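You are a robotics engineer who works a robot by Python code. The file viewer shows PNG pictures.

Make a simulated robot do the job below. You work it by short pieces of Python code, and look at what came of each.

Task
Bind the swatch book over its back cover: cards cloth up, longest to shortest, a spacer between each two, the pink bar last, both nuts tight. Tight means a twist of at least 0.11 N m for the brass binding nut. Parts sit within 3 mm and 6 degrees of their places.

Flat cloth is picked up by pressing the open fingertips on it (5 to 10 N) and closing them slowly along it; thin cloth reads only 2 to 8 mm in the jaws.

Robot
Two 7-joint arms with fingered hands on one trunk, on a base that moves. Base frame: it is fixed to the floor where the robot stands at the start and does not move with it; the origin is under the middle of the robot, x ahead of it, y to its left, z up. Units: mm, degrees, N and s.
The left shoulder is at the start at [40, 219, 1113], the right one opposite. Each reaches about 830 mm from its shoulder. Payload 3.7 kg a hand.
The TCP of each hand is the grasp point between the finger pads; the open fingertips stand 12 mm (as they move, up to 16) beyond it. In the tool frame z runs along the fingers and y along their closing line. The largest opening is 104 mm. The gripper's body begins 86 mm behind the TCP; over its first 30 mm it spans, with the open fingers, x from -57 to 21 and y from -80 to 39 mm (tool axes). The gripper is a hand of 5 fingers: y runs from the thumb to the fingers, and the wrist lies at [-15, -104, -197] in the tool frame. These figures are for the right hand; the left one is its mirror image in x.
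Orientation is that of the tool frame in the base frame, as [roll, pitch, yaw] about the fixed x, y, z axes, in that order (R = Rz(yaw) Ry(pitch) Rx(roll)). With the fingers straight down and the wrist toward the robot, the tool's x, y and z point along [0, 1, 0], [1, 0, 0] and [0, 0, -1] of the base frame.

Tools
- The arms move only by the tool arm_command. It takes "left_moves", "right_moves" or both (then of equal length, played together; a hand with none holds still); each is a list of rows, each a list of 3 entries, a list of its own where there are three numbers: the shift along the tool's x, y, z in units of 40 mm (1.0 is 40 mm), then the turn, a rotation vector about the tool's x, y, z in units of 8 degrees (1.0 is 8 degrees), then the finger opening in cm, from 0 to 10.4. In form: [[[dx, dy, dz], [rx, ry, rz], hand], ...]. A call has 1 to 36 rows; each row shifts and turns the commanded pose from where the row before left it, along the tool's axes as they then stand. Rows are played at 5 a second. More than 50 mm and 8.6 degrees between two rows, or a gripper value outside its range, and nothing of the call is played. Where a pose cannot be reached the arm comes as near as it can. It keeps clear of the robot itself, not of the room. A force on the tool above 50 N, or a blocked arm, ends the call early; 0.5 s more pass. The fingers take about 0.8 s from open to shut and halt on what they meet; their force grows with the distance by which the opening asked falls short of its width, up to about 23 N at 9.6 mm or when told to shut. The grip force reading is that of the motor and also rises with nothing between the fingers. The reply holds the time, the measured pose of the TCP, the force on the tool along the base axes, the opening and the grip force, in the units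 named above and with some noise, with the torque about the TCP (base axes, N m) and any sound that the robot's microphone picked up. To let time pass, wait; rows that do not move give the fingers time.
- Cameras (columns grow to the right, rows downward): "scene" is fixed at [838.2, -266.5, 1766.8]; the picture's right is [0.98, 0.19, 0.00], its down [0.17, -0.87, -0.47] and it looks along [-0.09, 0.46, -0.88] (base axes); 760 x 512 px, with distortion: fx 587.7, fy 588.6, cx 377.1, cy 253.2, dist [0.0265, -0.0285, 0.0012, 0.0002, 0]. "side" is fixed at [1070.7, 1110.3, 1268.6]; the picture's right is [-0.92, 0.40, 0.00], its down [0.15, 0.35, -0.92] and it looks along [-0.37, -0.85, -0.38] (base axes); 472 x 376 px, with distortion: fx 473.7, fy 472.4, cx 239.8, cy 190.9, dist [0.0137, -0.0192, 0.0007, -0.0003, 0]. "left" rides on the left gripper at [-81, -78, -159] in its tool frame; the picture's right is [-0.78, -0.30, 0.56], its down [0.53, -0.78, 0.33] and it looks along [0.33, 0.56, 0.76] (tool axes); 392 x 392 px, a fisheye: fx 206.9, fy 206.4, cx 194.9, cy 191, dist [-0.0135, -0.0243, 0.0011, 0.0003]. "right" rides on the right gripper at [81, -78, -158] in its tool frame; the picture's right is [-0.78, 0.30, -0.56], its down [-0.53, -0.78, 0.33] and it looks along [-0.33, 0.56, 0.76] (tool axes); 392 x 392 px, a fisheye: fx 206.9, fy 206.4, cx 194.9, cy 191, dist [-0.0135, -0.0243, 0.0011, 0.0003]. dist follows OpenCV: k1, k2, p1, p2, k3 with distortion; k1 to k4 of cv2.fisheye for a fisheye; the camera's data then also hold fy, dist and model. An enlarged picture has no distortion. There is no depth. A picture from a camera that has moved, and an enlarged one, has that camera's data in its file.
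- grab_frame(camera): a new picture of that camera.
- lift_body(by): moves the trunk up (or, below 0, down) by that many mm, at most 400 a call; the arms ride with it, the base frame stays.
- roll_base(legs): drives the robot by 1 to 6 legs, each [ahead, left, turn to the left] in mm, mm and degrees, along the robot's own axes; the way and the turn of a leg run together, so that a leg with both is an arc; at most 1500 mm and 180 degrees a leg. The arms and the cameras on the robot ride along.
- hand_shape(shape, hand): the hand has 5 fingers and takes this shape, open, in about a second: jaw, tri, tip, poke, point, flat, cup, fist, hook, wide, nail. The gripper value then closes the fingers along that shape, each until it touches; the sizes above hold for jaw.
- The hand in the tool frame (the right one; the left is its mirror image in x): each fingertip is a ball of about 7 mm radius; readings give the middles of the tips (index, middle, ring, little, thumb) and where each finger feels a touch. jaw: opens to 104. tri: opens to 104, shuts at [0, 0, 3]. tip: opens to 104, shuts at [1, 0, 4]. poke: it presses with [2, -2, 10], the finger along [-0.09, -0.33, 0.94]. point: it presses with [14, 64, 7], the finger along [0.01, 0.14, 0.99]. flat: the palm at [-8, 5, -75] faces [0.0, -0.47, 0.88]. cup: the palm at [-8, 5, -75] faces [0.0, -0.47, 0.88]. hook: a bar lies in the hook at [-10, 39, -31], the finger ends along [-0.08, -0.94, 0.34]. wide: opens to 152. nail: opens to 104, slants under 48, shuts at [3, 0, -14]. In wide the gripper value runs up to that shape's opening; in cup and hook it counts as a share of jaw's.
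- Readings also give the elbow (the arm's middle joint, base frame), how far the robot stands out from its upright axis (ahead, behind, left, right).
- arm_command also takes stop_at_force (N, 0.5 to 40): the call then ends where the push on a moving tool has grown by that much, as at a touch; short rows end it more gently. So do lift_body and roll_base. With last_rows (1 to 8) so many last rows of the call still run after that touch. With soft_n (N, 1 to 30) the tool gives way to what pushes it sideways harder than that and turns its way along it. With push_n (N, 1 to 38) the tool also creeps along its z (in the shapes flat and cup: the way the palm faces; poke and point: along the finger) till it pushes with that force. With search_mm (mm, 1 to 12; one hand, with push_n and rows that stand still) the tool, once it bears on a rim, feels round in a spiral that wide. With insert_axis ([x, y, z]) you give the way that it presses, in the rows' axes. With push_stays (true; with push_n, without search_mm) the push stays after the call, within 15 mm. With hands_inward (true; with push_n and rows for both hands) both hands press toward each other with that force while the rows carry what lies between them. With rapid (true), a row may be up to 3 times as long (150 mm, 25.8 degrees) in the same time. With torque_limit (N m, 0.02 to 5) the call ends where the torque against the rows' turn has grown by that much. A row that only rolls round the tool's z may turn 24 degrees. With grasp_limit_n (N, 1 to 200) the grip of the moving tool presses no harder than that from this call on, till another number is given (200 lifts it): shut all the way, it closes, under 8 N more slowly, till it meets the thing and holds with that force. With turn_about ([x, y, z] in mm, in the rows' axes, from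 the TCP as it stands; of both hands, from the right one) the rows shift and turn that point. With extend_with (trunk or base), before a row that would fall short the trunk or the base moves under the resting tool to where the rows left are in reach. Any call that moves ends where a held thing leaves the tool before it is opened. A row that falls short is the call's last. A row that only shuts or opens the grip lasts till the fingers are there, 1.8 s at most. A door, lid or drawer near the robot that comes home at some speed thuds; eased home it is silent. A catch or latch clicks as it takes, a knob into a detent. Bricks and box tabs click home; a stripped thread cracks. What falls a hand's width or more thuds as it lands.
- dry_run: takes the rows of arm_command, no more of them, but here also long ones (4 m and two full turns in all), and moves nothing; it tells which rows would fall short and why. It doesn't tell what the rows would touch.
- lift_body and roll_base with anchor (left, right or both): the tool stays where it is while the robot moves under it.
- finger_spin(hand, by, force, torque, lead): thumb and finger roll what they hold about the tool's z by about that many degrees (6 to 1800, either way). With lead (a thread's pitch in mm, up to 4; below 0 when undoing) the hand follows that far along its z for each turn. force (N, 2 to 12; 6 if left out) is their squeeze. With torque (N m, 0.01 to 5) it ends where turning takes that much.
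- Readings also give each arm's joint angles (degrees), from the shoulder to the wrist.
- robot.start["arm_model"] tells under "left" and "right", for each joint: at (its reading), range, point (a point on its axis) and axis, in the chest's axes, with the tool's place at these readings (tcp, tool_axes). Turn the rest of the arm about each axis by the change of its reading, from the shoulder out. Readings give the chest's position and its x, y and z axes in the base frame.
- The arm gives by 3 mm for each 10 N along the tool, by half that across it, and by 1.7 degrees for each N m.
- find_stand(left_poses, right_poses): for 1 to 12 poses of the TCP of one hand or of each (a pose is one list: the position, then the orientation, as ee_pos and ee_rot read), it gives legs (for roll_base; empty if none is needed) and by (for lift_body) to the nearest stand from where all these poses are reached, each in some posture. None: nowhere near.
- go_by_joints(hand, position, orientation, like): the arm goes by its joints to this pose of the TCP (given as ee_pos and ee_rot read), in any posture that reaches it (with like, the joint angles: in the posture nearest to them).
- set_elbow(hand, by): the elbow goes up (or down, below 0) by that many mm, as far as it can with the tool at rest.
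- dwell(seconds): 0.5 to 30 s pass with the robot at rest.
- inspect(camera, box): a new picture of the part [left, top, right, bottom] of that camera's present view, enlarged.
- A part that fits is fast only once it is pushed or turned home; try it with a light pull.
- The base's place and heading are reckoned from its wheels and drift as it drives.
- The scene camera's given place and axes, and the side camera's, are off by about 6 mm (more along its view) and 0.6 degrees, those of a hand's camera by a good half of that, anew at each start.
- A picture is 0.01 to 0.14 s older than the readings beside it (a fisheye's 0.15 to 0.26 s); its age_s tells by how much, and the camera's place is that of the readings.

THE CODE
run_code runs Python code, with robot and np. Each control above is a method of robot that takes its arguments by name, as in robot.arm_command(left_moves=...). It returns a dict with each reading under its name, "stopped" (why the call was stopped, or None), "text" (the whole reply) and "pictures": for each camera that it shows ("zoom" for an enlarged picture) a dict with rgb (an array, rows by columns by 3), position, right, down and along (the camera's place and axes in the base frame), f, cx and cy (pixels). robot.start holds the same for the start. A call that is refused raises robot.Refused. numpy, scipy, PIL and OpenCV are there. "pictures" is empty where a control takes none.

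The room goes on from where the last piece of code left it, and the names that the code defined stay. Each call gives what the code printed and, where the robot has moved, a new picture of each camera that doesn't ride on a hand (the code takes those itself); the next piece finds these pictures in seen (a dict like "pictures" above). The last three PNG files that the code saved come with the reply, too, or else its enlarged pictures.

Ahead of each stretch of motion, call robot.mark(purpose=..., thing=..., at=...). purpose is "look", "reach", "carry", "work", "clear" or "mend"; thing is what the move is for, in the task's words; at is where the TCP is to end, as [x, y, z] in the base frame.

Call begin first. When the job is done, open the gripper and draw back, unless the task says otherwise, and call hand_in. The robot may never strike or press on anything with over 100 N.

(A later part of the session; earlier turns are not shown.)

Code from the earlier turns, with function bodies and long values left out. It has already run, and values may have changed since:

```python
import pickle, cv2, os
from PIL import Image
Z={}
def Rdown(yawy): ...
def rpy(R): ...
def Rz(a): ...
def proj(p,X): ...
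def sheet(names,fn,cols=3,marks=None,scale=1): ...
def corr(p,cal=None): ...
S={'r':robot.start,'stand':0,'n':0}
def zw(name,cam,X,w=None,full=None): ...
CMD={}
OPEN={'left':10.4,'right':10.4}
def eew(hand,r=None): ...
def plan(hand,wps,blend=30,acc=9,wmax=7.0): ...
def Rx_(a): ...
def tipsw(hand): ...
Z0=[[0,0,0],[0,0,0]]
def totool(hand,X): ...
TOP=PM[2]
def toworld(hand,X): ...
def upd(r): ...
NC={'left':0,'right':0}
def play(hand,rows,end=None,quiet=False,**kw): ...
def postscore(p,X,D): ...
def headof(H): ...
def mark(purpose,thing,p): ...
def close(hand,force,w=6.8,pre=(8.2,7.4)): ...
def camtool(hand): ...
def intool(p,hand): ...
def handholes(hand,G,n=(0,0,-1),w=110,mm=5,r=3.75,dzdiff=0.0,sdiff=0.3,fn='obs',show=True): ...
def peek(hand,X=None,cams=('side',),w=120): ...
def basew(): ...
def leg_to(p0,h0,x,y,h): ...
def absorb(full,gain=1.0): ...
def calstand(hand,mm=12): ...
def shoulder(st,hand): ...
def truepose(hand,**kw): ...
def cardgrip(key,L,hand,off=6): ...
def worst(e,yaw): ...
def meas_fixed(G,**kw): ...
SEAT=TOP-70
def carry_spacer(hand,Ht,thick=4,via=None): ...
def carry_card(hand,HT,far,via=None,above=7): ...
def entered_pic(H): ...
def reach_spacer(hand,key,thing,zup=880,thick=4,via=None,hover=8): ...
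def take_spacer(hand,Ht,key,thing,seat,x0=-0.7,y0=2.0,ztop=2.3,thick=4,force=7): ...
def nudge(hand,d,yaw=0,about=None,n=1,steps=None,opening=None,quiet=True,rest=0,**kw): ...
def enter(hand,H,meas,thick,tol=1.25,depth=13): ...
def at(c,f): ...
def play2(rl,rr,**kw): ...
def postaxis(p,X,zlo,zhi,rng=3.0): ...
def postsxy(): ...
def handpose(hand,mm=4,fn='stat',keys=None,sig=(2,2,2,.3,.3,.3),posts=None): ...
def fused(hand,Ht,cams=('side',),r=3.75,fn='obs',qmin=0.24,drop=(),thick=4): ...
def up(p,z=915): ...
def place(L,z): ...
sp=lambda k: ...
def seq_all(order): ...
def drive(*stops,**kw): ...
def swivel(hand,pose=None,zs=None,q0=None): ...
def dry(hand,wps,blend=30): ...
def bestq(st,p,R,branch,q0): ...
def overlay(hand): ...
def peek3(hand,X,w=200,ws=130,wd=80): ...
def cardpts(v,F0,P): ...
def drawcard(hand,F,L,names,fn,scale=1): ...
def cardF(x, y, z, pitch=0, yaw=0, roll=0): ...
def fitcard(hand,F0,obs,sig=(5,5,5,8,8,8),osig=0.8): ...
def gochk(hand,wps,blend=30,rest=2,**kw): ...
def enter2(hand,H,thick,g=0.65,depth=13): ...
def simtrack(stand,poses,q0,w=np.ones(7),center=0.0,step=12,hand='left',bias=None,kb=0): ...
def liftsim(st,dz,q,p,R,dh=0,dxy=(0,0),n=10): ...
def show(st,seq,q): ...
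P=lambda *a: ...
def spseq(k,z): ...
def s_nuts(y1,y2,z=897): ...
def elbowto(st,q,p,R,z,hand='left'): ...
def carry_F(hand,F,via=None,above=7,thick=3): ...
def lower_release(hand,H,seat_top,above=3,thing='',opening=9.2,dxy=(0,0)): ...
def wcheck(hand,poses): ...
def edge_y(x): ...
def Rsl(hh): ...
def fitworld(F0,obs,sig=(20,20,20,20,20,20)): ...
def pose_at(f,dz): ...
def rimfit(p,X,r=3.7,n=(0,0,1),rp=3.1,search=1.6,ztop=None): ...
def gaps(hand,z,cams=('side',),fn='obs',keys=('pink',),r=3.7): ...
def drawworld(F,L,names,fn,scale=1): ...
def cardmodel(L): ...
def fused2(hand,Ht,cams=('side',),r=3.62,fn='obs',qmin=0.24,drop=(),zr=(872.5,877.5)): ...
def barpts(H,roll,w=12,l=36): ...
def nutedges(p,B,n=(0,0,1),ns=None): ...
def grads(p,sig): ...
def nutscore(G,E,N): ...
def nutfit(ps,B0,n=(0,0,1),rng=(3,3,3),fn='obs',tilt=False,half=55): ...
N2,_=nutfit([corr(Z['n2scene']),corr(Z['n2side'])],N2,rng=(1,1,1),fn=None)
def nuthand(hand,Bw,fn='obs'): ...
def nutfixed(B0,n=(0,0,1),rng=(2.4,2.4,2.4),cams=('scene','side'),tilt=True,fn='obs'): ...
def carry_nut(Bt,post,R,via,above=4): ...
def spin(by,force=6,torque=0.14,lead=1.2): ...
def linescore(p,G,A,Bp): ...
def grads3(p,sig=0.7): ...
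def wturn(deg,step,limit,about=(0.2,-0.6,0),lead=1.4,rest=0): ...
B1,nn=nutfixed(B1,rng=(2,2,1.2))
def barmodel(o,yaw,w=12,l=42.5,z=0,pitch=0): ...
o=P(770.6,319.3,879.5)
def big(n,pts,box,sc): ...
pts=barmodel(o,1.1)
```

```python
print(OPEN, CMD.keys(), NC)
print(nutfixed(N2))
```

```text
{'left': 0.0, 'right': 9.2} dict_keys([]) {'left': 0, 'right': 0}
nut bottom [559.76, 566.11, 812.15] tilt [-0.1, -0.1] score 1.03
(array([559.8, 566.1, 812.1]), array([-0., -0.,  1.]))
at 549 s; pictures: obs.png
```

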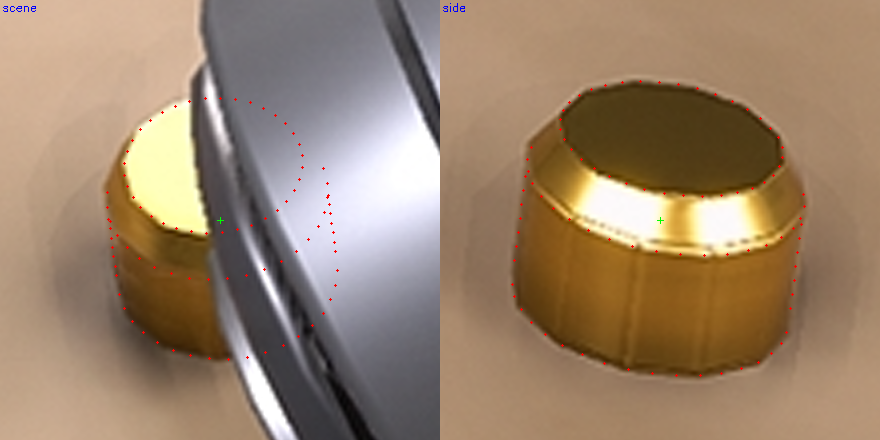

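```python
N2=np.array([559.76,566.11,812.15]); Rp=Rdown(-60)
g,Rg=eew('left'); OPEN['left']=3.6
wps=[(g+[0,1,32],Rg,3.6,14),(P(620,490,905),Rdown(-48),3.6,42),(P(N2[0],N2[1],868),Rp,3.6,30),(P(N2[0],N2[1],841),Rp,3.6,12)]
rows,poses=plan('left',wps,25); print(len(rows),wcheck('left',poses)); print(robot.dry_run(left_moves=rows)['text'])
```

```text
wrist dist 311..370 ik err 0.0 margin 16 elbow z min 1054 q end [ 81. 130. -98. 113. 126. -57. -72.]
17 True
every row is in reach
left fingertips at the last pose, as now bent (base frame): [[567.0, 549.0, 840.0], [568.0, 566.0, 902.0], [582.0, 575.0, 909.0], [592.0, 582.0, 914.0], [553.0, 570.0, 841.0]]
at 549 s; pictures: scene, side
```

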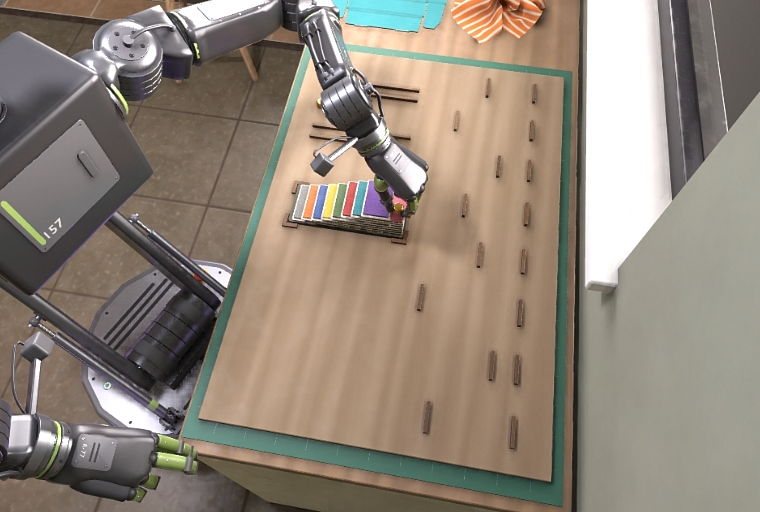

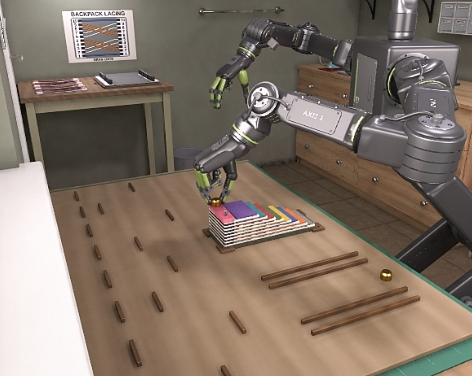

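```python
mark('clear','first brass binding nut',g+[0,1,32])
OPEN['left']=0.0
play('left',[Z0+[3.6]],quiet=True)
CMD.pop('left',None)
mark('reach','second brass binding nut',P(N2[0],N2[1],823.5))
gochk('left',wps,blend=25,rest=2)
off=nuthand('left',N2); print('offset',off)
print(tipsw('left')[[0,4]])
peek3('left',N2+[0,0,10],w=130,ws=127,wd=79)
```

```text
wrist dist 311..370 ik err 0.0 margin 16 elbow z min 1054 q end [ 81. 130. -98. 113. 126. -57. -72.]
t=555.1 stopped=None pos=[560.3, 558.6, 842.7] rot=[179.7, 0.1, 29.4] F=[-0.4, 0.4, 0.5] T=[-0.01, 0.02, 0.01] w=38.0 ff=0.1
    left_mean force: [0.0, 0.02, 0.16]
    left_fingertips: [[-0.1, 25.0, 4.3], [9.2, -3.6, -46.8], [24.3, -6.9, -55.7], [36.0, -7.4, -61.5], [0.2, -25.8, 3.4]]
    left_joint angles: [80.2, 131.0, -97.4, 113.8, 127.0, -57.2, -72.6]
    left_elbow: [238.2, 655.8, 1118.5]
    left joints allow a turn about the tool's z of: [150.0, -40.0]
    world [558.1 566.2 841.6] miss [-1.7  0.1  0.6] [-0.27, -0.19, -0.08]
nut bottom [559.69, 566.39, 812.15] tilt [0.0, 0.0] score 0.39
offset [ 0.1 -0.3  0. ]
[[570.5 544.5 837.4]
 [545.4 588.6 838. ]]
at 555 s; pictures: scene, side, obs.png, t1.png, t.png
```

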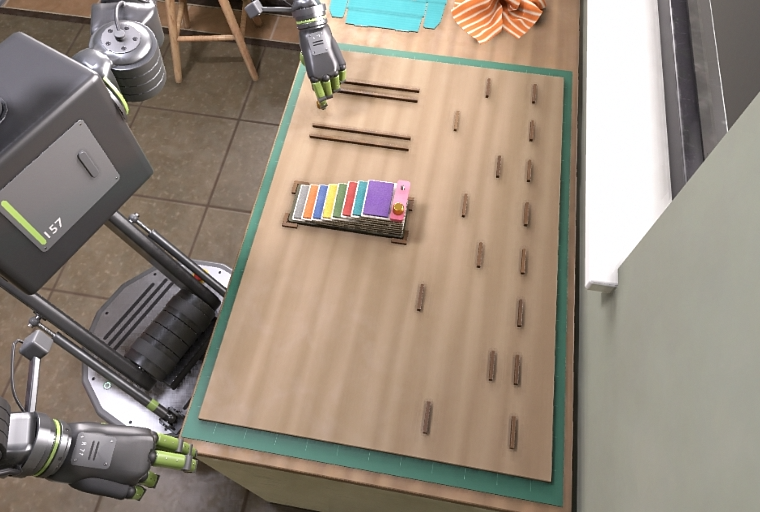

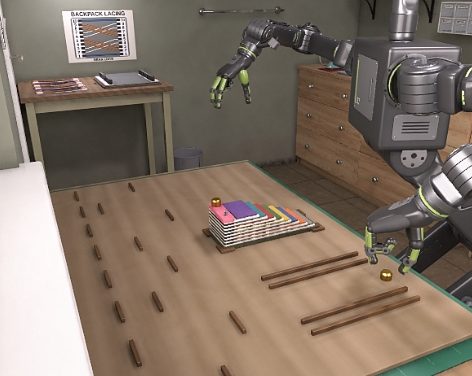

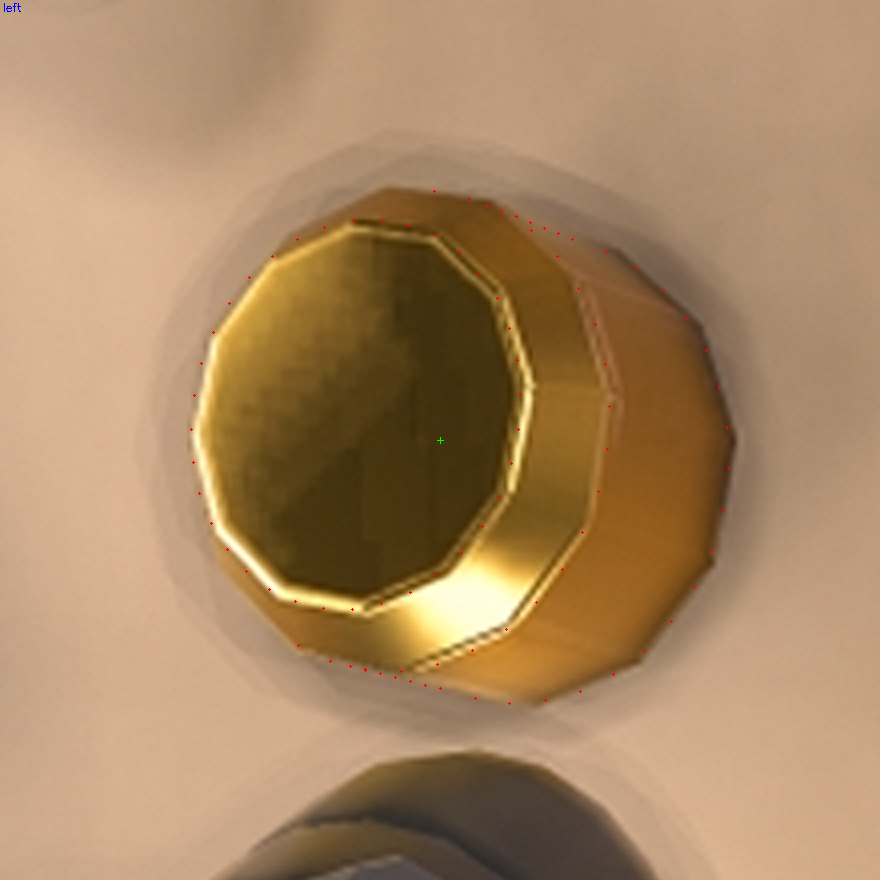

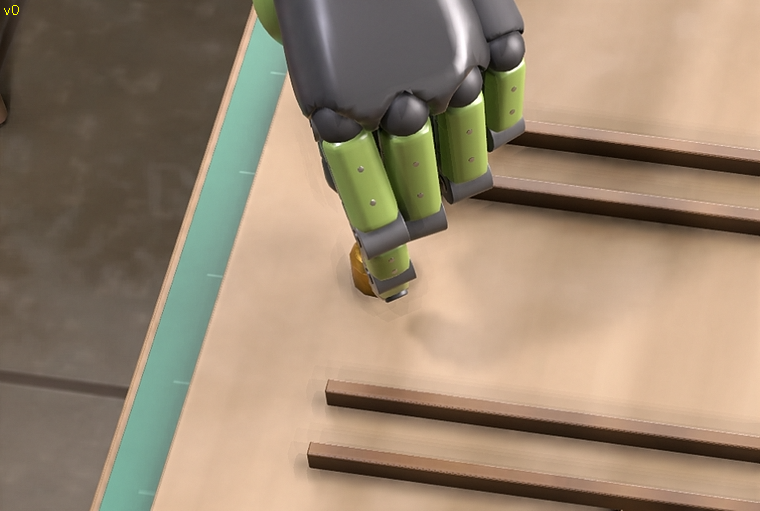

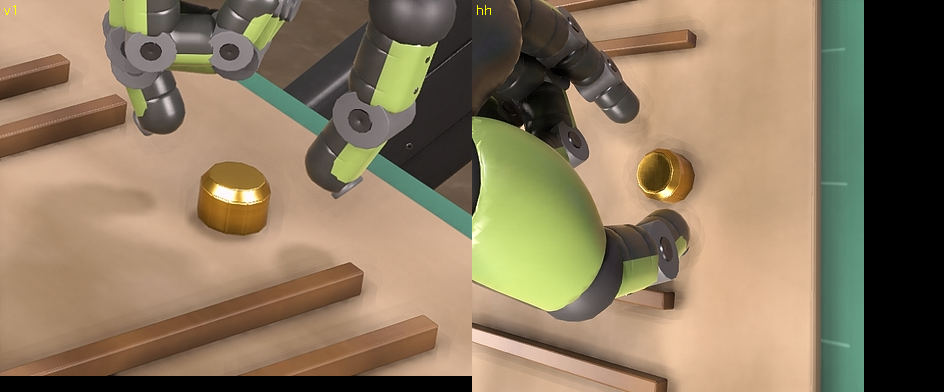

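```python
B1,n1=nutfixed(B1,rng=(1.5,1.5,1.5),fn='obs')
X0=P(769.5,343,TOP)
ps=[corr(zw('q%d'%i,c,X0-[0,0,5])) for i,c in enumerate(('scene','side'))]
gx=np.arange(-3,3.01,.15); D=np.array(np.meshgrid(gx,gx,np.arange(-1.5,1.51,.25))).reshape(3,-1).T
sc=[postscore(p,X0,D) for p in ps]; tot=sum(sc)
print('free z',X0+D[np.argmax(tot)]); m=np.abs(D[:,2])<1e-6; PL=X0+D[m][np.argmax(tot[m])]; print('z fixed',PL.round(2).tolist(),'dist to nut1',np.linalg.norm((PL-B1)[:2]))
sheet(['q0'],'t1'); sheet(['q1'],'t',scale=2,marks={'q1':[proj(ps[1],PL)]})
```

```text
nut bottom [770.22, 295.27, 880.6] tilt [0.4, -0.8] score 1.11
free z [769.4 343.3 889.6]
z fixed [769.35, 343.3, 889.55] dist to nut1 48.03499259484311
at 555 s; pictures: obs.png, t1.png, t.png
```

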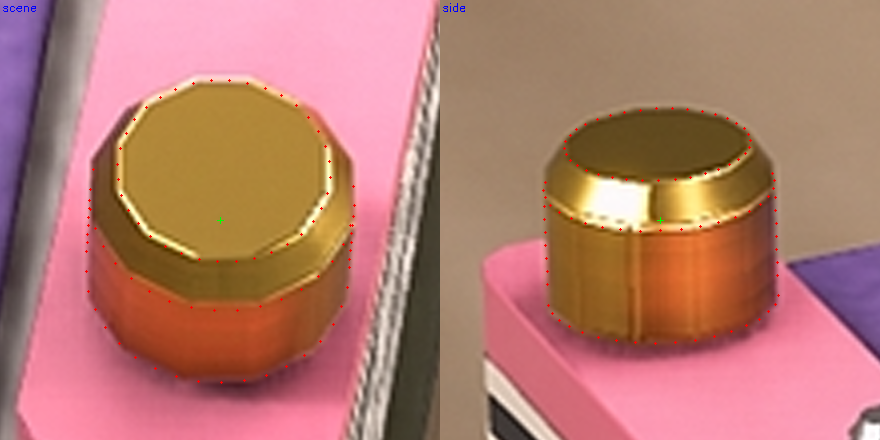

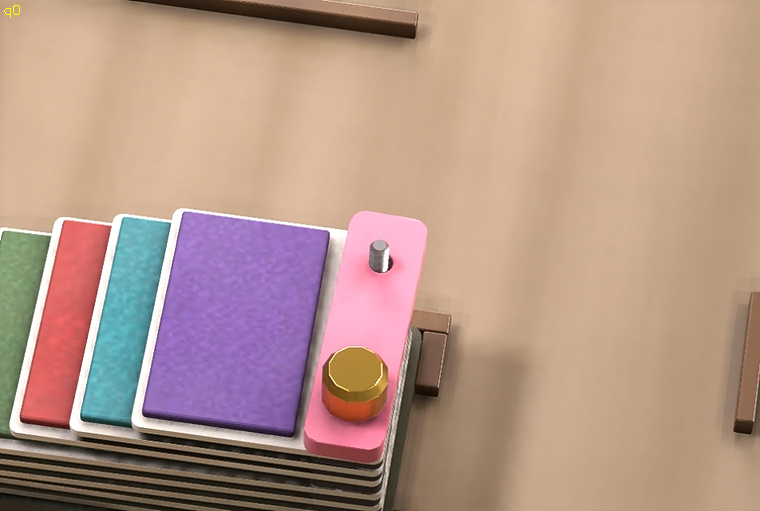

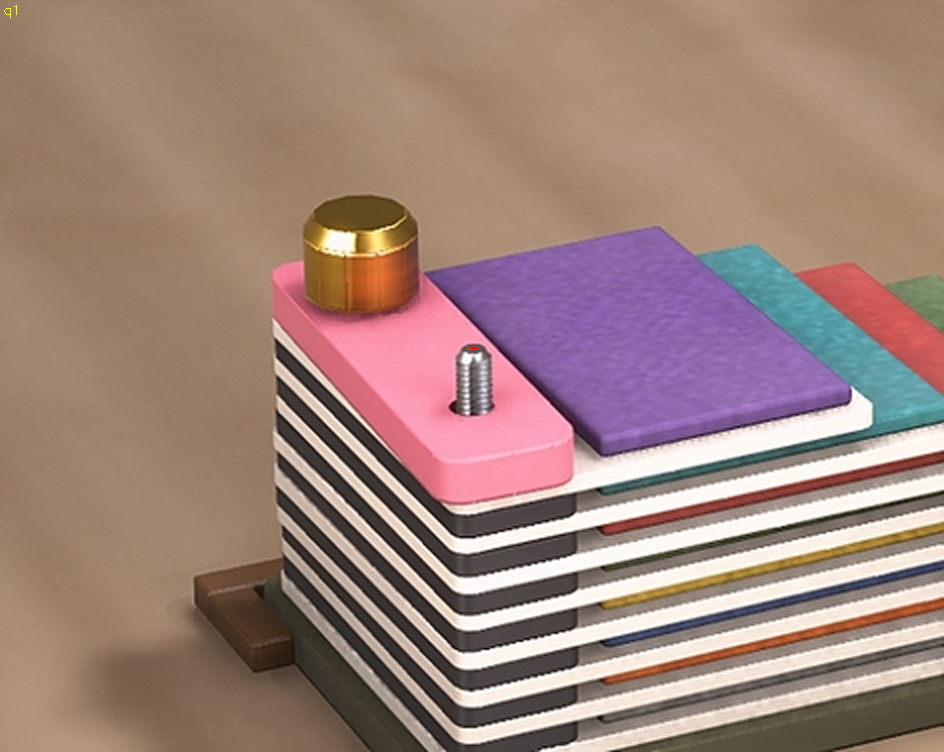

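```python
g=eew('left')[0]
nudge('left',[1.6,-0.2,823.7-g[2]],steps=[.3,.62,.87,1],rest=1,quiet=False)
print(tipsw('left')[[0,4]].mean(0))
B,nn=nutfixed(N2,fn=None)
off=nuthand('left',N2); print('offset',off, 'nut in tool',totool('left',[N2-off]))
```

```text
t=556.2 stopped=None pos=[561.2, 557.8, 823.8] rot=[179.8, 0.0, 29.4] F=[-0.2, 1.0, 1.5] T=[0.03, 0.02, -0.02] w=38.0 ff=0.2
    left_fingertips: [[-0.1, 25.0, 4.3], [9.2, -3.6, -46.8], [24.3, -6.9, -55.7], [36.0, -7.4, -61.5], [0.2, -25.8, 3.4]]
    left_touch: [-, -, -, -, [-3.9, -28.8, 12.6]]
    left_joint angles: [80.9, 129.7, -100.9, 112.8, 126.3, -54.8, -74.0]
    left_elbow: [246.0, 656.9, 1115.0]
    left joints allow a turn about the tool's z of: [150.0, -40.0]
    world [559.9 566.  823.6] miss [-0.9  0.1  0.3] [-0.03, -0.12, -0.09]
[559.8 566.4 819.7]
nut bottom [559.81, 566.15, 812.17] tilt [-0.4, 0.1] score 0.87
nut bottom [560.05, 566.42, 812.15] tilt [0.0, 0.0] score 0.36
offset [-0.3 -0.3  0. ] nut in tool [[ 0.3 -0.4 11.4]]
at 556 s; pictures: scene, side, obs.png
```

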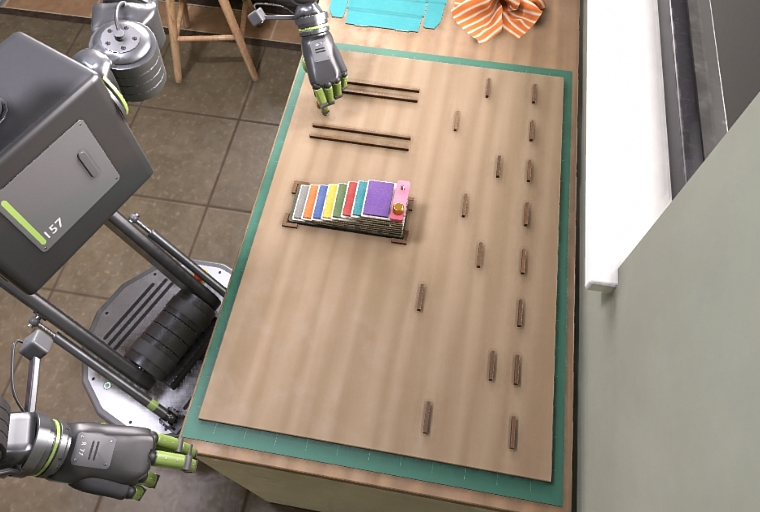

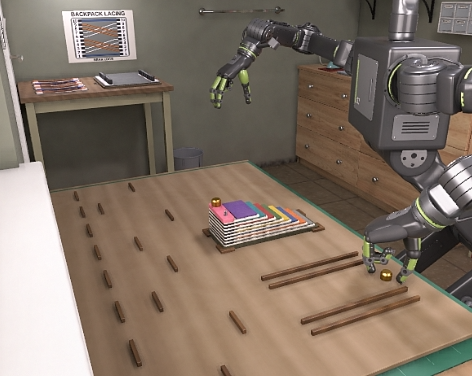

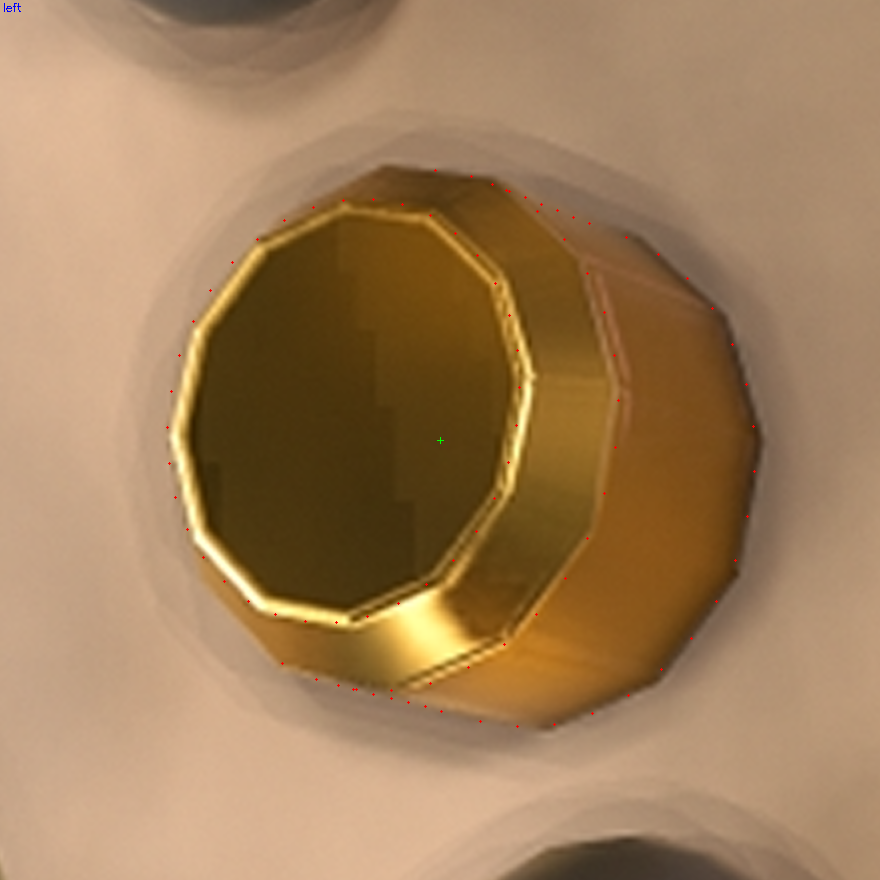

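```python
r=play('left',[[[0,0,-0.7/40],[0,0,0],2.6],Z0+[0.0],Z0+[0.0]],grasp_limit_n=6)
B,nn=nutfixed(N2,fn='obs'); print('nut in tool (fixed cams)',totool('left',[B]))
```

```text
t=558.3 stopped=None pos=[561.0, 557.4, 824.2] rot=[179.7, 0.0, 29.4] F=[-0.7, -0.9, 0.6] T=[0.02, -0.01, 0.0] w=20.8 ff=2.7
    left_mean force: [0.0, 0.05, 0.06]
    left_fingertips: [[-0.5, 16.4, 3.2], [9.4, -2.6, -56.7], [24.6, -6.4, -63.9], [36.4, -7.0, -69.9], [-1.2, -14.9, 1.6]]
    left_touch: [[0.0, 11.0, 3.5], -, -, -, [1.5, -9.1, 1.1]]
    left_joint angles: [80.9, 129.8, -100.8, 112.9, 126.3, -54.9, -74.0]
    left_elbow: [245.0, 657.1, 1114.7]
    left joints allow a turn about the tool's z of: [150.0, -40.0]
    world [559.8 565.5 824. ] miss [-0.8 -0.4 -0.1] [-0.09, -0.11, -0.07]
nut bottom [561.34, 564.95, 812.39] tilt [0.4, -1.2] score 0.85
nut in tool (fixed cams) [[ 1.1  1.2 11.6]]
at 558 s; pictures: scene, side, obs.png
```

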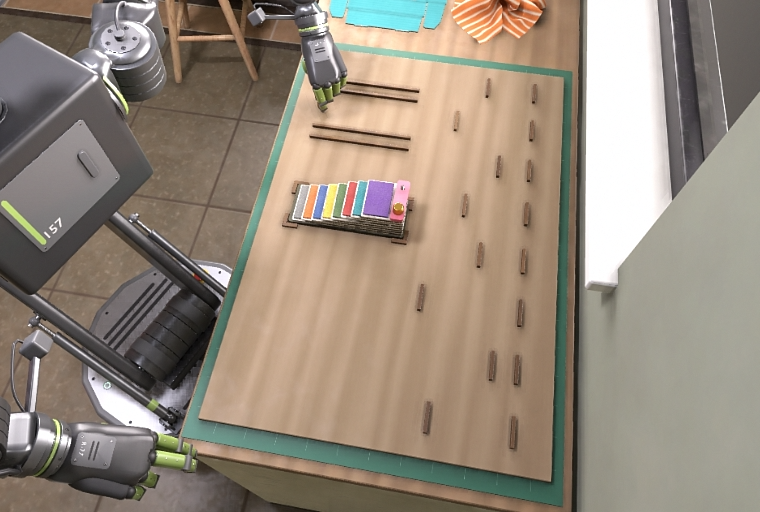

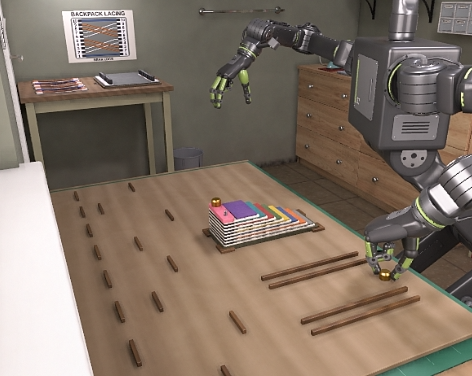

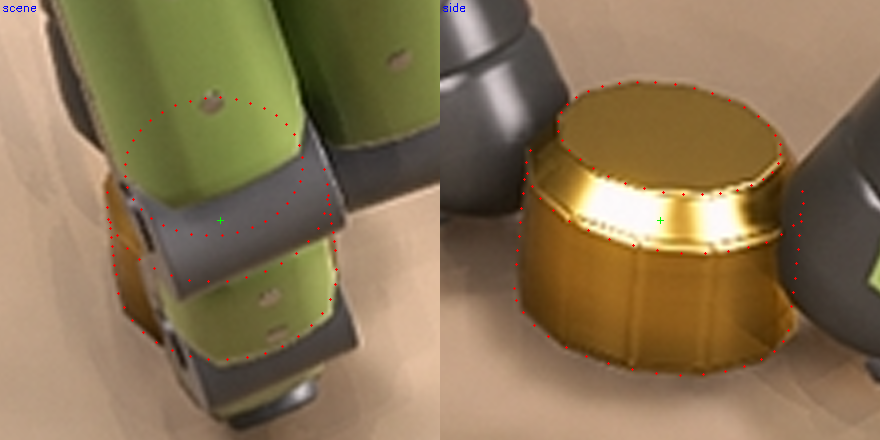

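```python
Bt=np.array([1.0,1.0,11.6]); Rn=Rdown(-5); g,Rg=eew('left')
mark('carry','second brass binding nut',PL+[0,0,6])
via=[(g+[0,0,42],Rg,None,16),(P(640,480,925),Rdown(-38),None,40)]
B,nn=carry_nut(Bt,PL,Rn,via,above=4)
print('nut in tool',totool('left',[B]))
```

```text
wrist dist 307..371 ik err 0.0 margin 16 elbow z min 1047 q end [ 54.  75. -47. 119.  56. -80.  56.]
t=563.7 stopped=None pos=[769.4, 331.9, 903.5] rot=[-179.8, 0.3, 84.3] F=[-0.6, 0.2, -0.5] T=[0.02, 0.0, 0.03] w=19.8 ff=3.5
    left_mean force: [0.02, -0.14, -0.34]
    left_fingertips: [[0.0, 16.2, 4.4], [9.0, -3.5, -54.8], [24.5, -5.8, -60.8], [35.2, -7.4, -66.8], [-0.1, -15.1, 2.4]]
    left_touch: [[0.9, 9.9, 3.3], -, -, -, [1.3, -10.0, 1.1]]
    left_joint angles: [55.2, 76.0, -48.7, 119.4, 56.2, -79.0, 56.5]
    left_elbow: [512.8, 599.8, 1053.6]
    left joints allow a turn about the tool's z of: [210.0, -130.0]
    world [769.5 341.9 903.5] miss [ 1.2 -0.5 -1.6] [-0.23, 0.21, -0.21]
nut bottom [769.73, 343.05, 891.99] tilt [4.2, 0.8] score 1.08
nut minus post [ 0.4 -0.2  2.4]
nut in tool [[ 1.2  0.2 11.5]]
at 564 s; pictures: scene, side, obs.png
```

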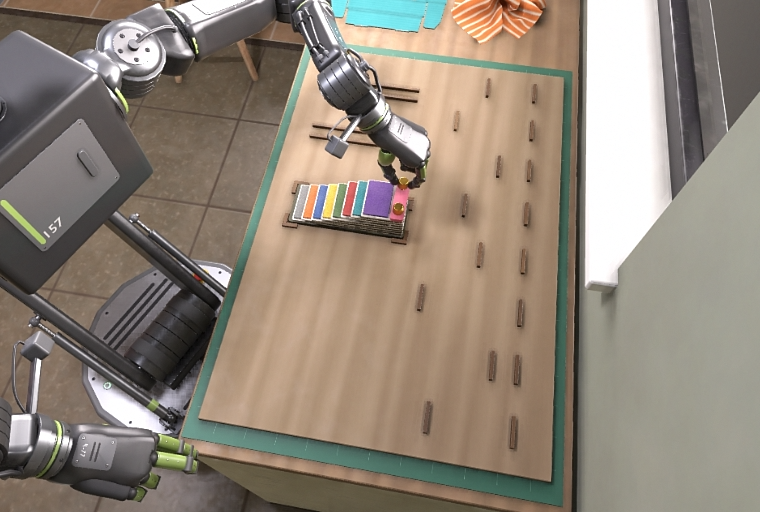

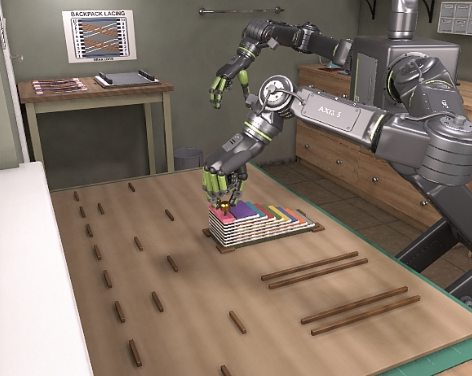

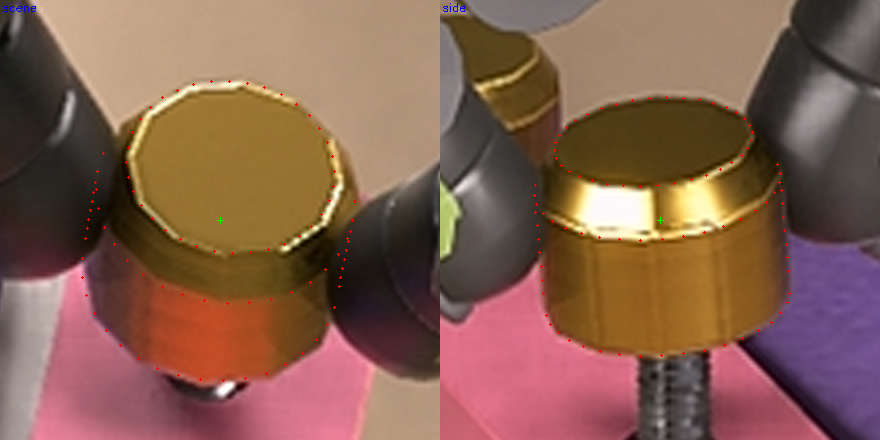

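```python
r=nudge('left',[-0.7,0.1,-8.8],steps=np.linspace(0,1,10)[1:],rest=1,quiet=False,stop_at_force=2.5)
B,nn=nutfixed(toworld('left',[[1.2,0.2,11.5]])[0]); print('nut minus post',(B-PL).round(2),'in tool',totool('left',[B]))
```

```text
t=566.2 stopped=None pos=[766.8, 332.9, 896.9] rot=[-179.8, 0.3, 84.3] F=[0.6, -0.4, 0.8] T=[-0.01, -0.06, -0.02] w=20.4 ff=4.0
    left_fingertips: [[0.0, 16.2, 4.4], [9.0, -3.5, -54.8], [24.5, -5.8, -60.8], [35.2, -7.4, -66.8], [-0.1, -15.1, 2.4]]
    left_touch: [[-0.3, 11.0, 3.4], -, -, -, [0.6, -8.7, 0.2]]
    left_joint angles: [53.9, 76.3, -49.2, 119.7, 55.1, -77.7, 57.2]
    left_elbow: [511.3, 602.7, 1050.1]
    left joints allow a turn about the tool's z of: [210.0, -120.0]
    world [767.6 342.  896.3] miss [-0.2 -0.4  0.3] [-0.2, 0.16, -0.14]
nut bottom [769.25, 343.3, 884.48] tilt [-0.2, -0.8] score 1.04
nut minus post [-0.1 -0.  -5.1] in tool [[ 1.5  1.6 11.8]]
at 566 s; pictures: scene, side, obs.png
```

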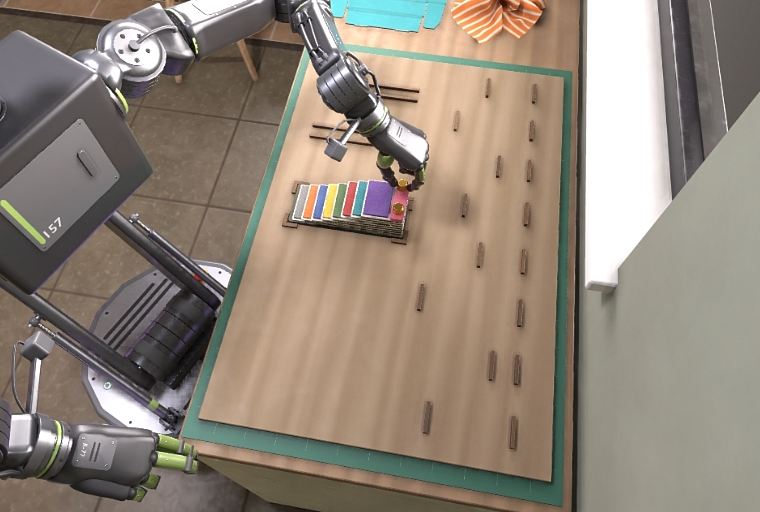

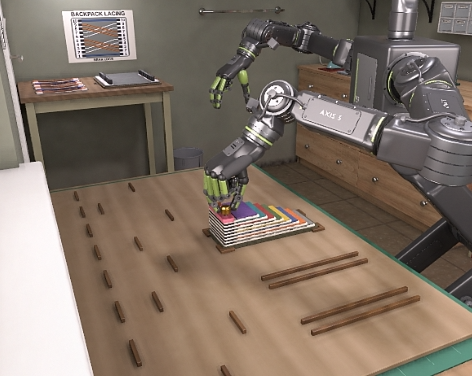

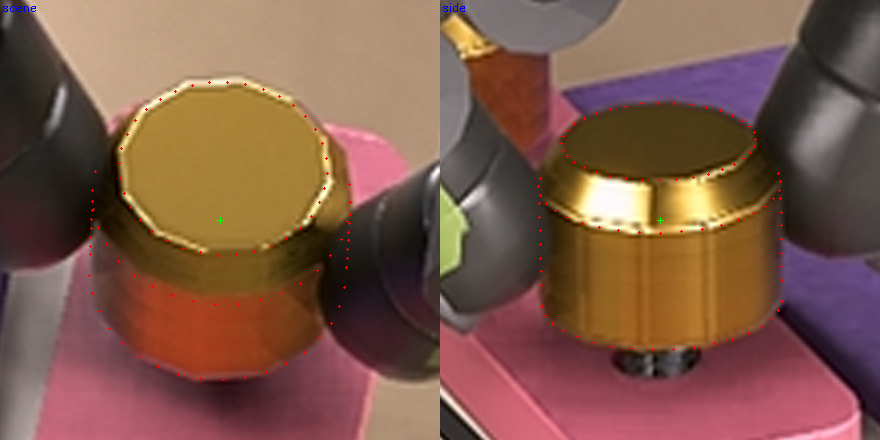

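```python
B2=B.copy()
off=nuthand('left',B2); print('offset',off,'nut in tool by hand camera',totool('left',[B2-off]))
peek3('left',B2+[0,0,7],w=90,ws=127,wd=79)
print(eew('left'))
```

```text
nut bottom [769.93, 343.1, 884.48] tilt [0.0, 0.0] score 0.35
offset [-0.7  0.2  0. ] nut in tool by hand camera [[ 1.4  2.3 11.8]]
(array([767.6, 342. , 896.3]), array([[ 0.1,  1. , -0. ],
       [ 1. , -0.1, -0. ],
       [-0. , -0. , -1. ]]))
at 566 s; pictures: obs.png, t1.png, t.png
```

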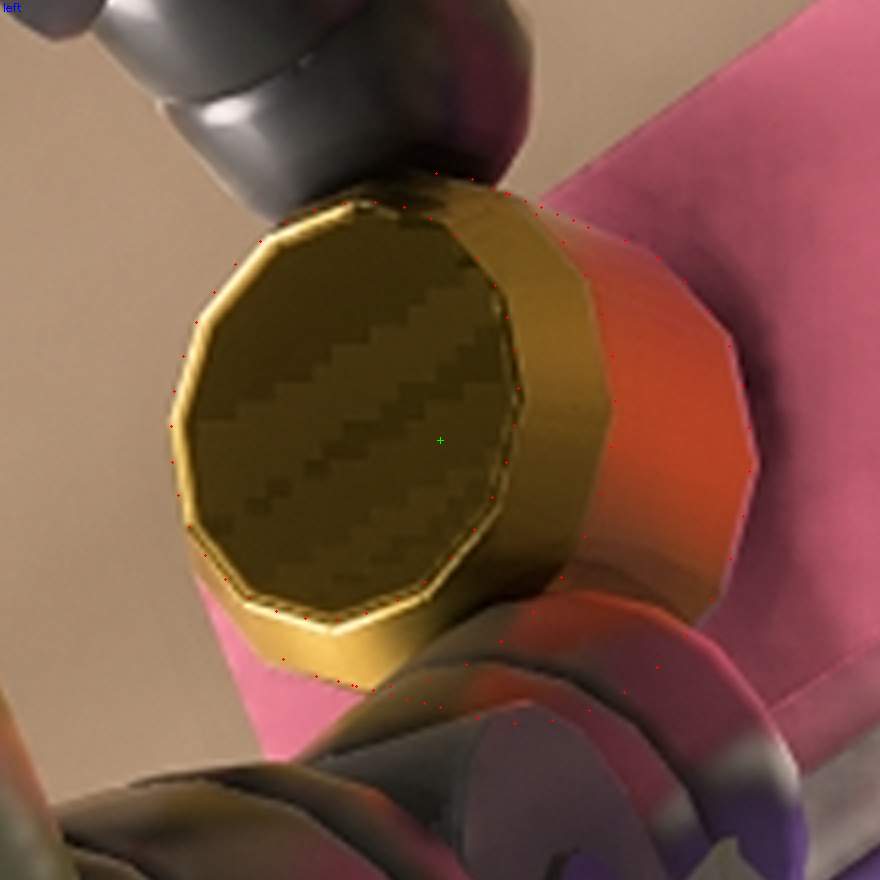

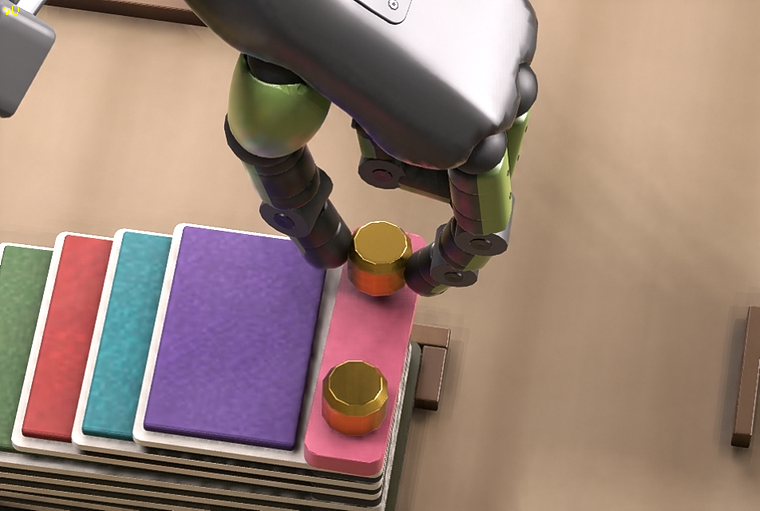

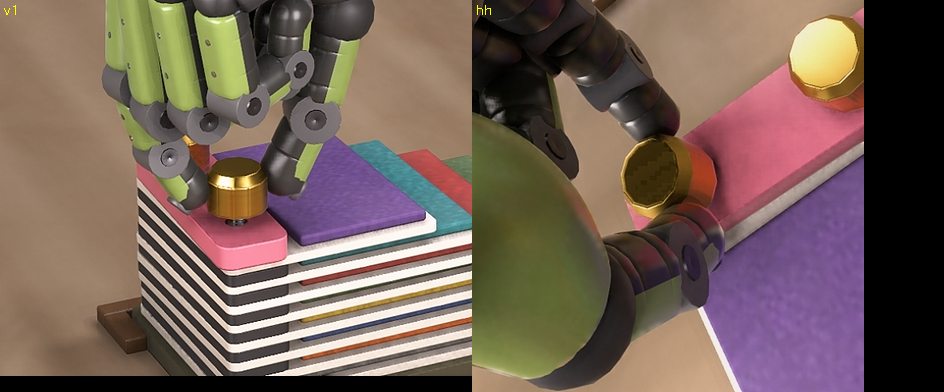

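```python
mark('work','second brass binding nut',P(PL[0],PL[1],892.5))
R=eew('left')[1]; d=R@np.array([1.5,2.0,0.3])
play('left',[Z0+[2.6]],quiet=True)
nudge('left',d,steps=[.6,1],rest=1,opening=2.6,quiet=False)
off=nuthand('left',B2,fn=None); print('nut in tool by hand camera',totool('left',[B2-off]),'by fixed',totool('left',[B2]))
```

```text
t=568.1 stopped=None pos=[771.1, 333.5, 894.4] rot=[-179.8, 0.3, 84.3] F=[-1.0, 0.5, -0.1] T=[0.03, -0.04, 0.01] w=25.2 ff=0.0
    left_fingertips: [[-0.8, 20.1, 4.3], [8.6, -2.9, -48.4], [25.0, -6.5, -56.5], [36.5, -7.4, -62.0], [0.8, -21.2, 3.3]]
    left_joint angles: [53.9, 76.2, -49.2, 119.1, 55.3, -77.3, 56.7]
    left_elbow: [511.3, 602.7, 1050.1]
    left joints allow a turn about the tool's z of: [210.0, -130.0]
    world [770.8 343.  894.6] miss [ 0.9 -0.7 -1.1] [-0.15, 0.15, -0.12]
nut bottom [769.81, 342.63, 884.48] tilt [0.0, 0.0] score 0.36
nut in tool by hand camera [[-0.4 -0.9 10.2]] by fixed [[ 0.2 -1.5 10.2]]
at 568 s; pictures: scene, side, 2015_zoom.png
```

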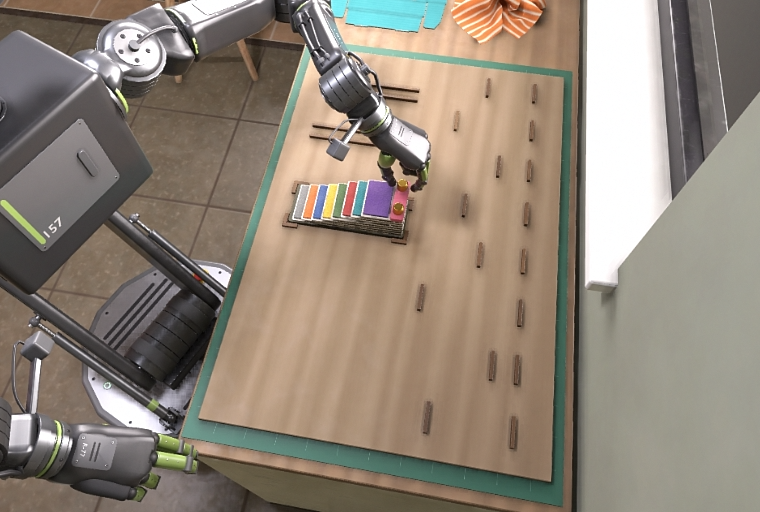

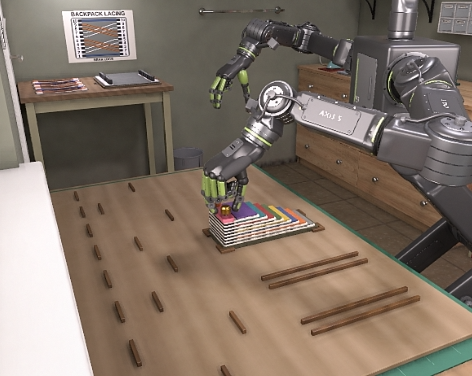

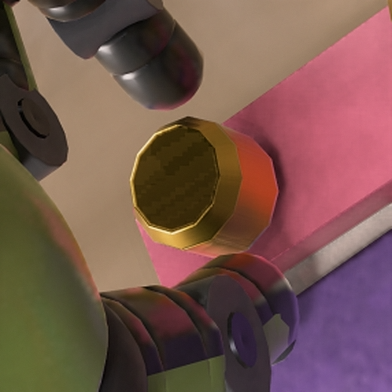

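```python
r=spin(900,force=6,torque=0.14,lead=0.8)
print(eew('left')[0], rpy(eew('left')[1]))
B,nn=nutfixed(B2-[0,0,3.0],rng=(1.5,1.5,3)); print('sank',(B2-B).round(2),'in tool',totool('left',[B]))
```

```text
['clock: 619.7', 'left_force: [-0.5, -0.1, 1.0]', 'left_ft_torque: [0.01, 0.04, -0.01]', 'left_grip_width: 22.7']
['fingers rolled: 897.0', 'strokes: 25'] None
[771.  344.9 892.5] [-179.8    0.3   84.8]
nut bottom [769.29, 343.19, 881.07] tilt [0.0, -0.2] score 1.12
sank [-0.   0.1  3.4] in tool [[-1.8 -1.5 11.5]]
at 620 s; pictures: scene, side, obs.png
```

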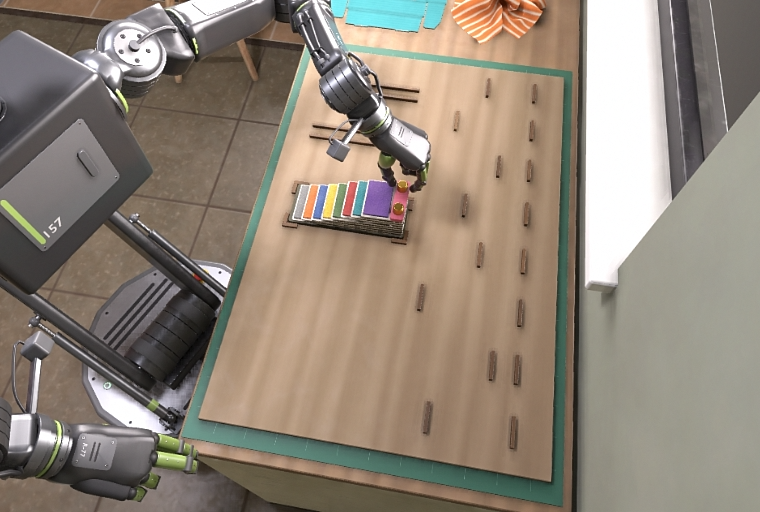

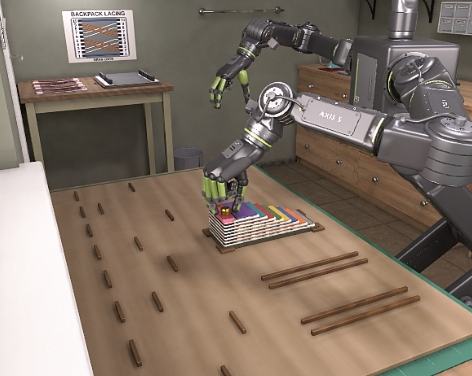

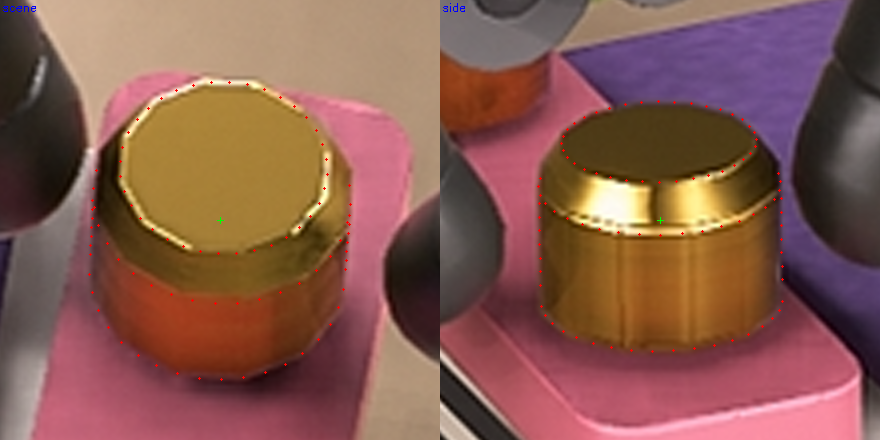

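```python
B2=B.copy()
off=nuthand('left',B2,fn=None); print('nut in tool by hand camera',totool('left',[B2-off]))
r=spin(480,force=7,torque=0.06,lead=0.5)
print(eew('left')[0], rpy(eew('left')[1]))
B,nn=nutfixed(B2-[0,0,0.8],rng=(1.5,1.5,1.8)); print('sank',(B2-B).round(2),'in tool',totool('left',[B]))
```

```text
nut bottom [770.04, 344.47, 881.07] tilt [0.0, 0.0] score 0.34
nut in tool by hand camera [[-0.4 -0.9 11.5]]
['clock: 684.0', 'left_force: [-0.4, -1.2, 2.3]', 'left_ft_torque: [-0.02, 0.07, 0.0]', 'left_grip_width: 0.1']
['fingers rolled: 362.0', 'strokes: 10', 'stopped: the grip shut on nothing'] the grip shut on nothing
[768.7 330.4 905.6] [179.8  -0.5  51.3]
nut bottom [769.51, 342.35, 880.96] tilt [0.7, -1.0] score 0.96
sank [-0.2  0.8  0.1] in tool [[ 9.6 -6.9 24.7]]
at 684 s; pictures: scene, side, obs.png
```

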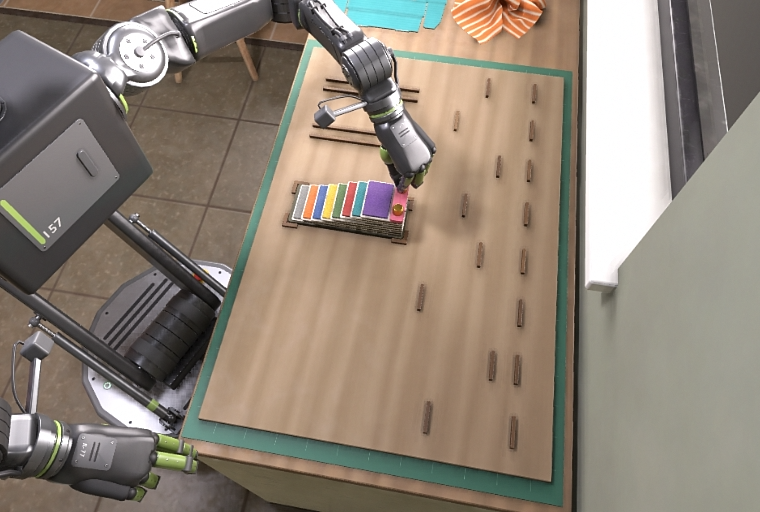

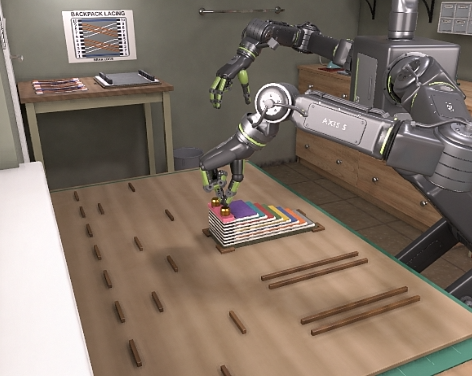

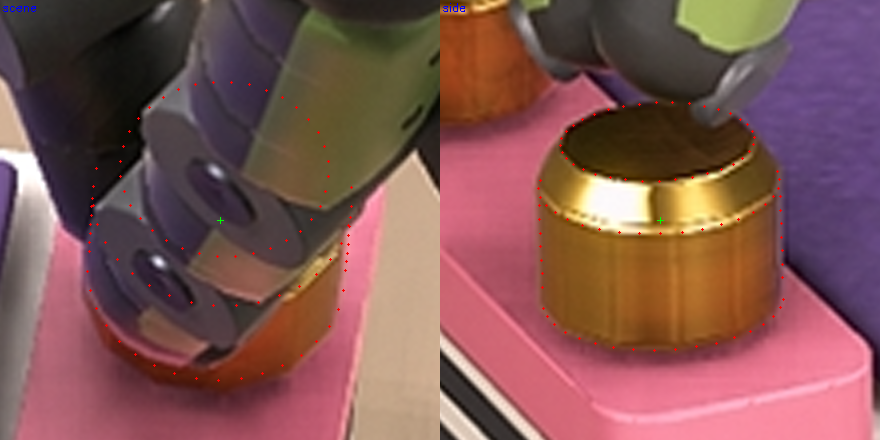

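```python
print(S['r']['text'])
B2=B.copy()
peek3('left',B2+[0,-20,5],w=160,ws=127,wd=79)
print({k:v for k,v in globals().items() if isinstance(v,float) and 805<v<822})
```

```text
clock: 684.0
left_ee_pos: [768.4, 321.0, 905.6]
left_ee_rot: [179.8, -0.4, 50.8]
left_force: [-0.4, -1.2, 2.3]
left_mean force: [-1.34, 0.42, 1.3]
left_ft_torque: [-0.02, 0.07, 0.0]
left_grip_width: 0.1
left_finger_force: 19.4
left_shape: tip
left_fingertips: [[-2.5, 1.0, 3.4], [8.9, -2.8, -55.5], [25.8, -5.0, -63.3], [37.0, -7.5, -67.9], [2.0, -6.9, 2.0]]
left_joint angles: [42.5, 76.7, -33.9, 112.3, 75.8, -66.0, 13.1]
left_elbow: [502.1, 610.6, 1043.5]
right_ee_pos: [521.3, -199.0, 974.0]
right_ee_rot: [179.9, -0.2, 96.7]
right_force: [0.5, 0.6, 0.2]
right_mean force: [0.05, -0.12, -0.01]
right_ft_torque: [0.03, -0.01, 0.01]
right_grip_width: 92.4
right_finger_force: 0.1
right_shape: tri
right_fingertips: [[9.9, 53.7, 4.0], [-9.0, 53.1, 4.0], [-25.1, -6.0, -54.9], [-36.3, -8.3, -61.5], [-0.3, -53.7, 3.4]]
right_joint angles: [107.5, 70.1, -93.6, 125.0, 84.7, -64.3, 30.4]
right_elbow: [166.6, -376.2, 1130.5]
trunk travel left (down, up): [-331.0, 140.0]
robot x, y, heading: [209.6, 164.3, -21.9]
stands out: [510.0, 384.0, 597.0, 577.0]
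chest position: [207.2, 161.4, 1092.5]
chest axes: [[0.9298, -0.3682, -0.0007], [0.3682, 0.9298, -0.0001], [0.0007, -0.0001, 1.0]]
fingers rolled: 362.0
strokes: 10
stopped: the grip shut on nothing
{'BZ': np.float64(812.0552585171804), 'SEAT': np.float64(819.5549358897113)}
at 684 s; pictures: t1.png, t.png
```

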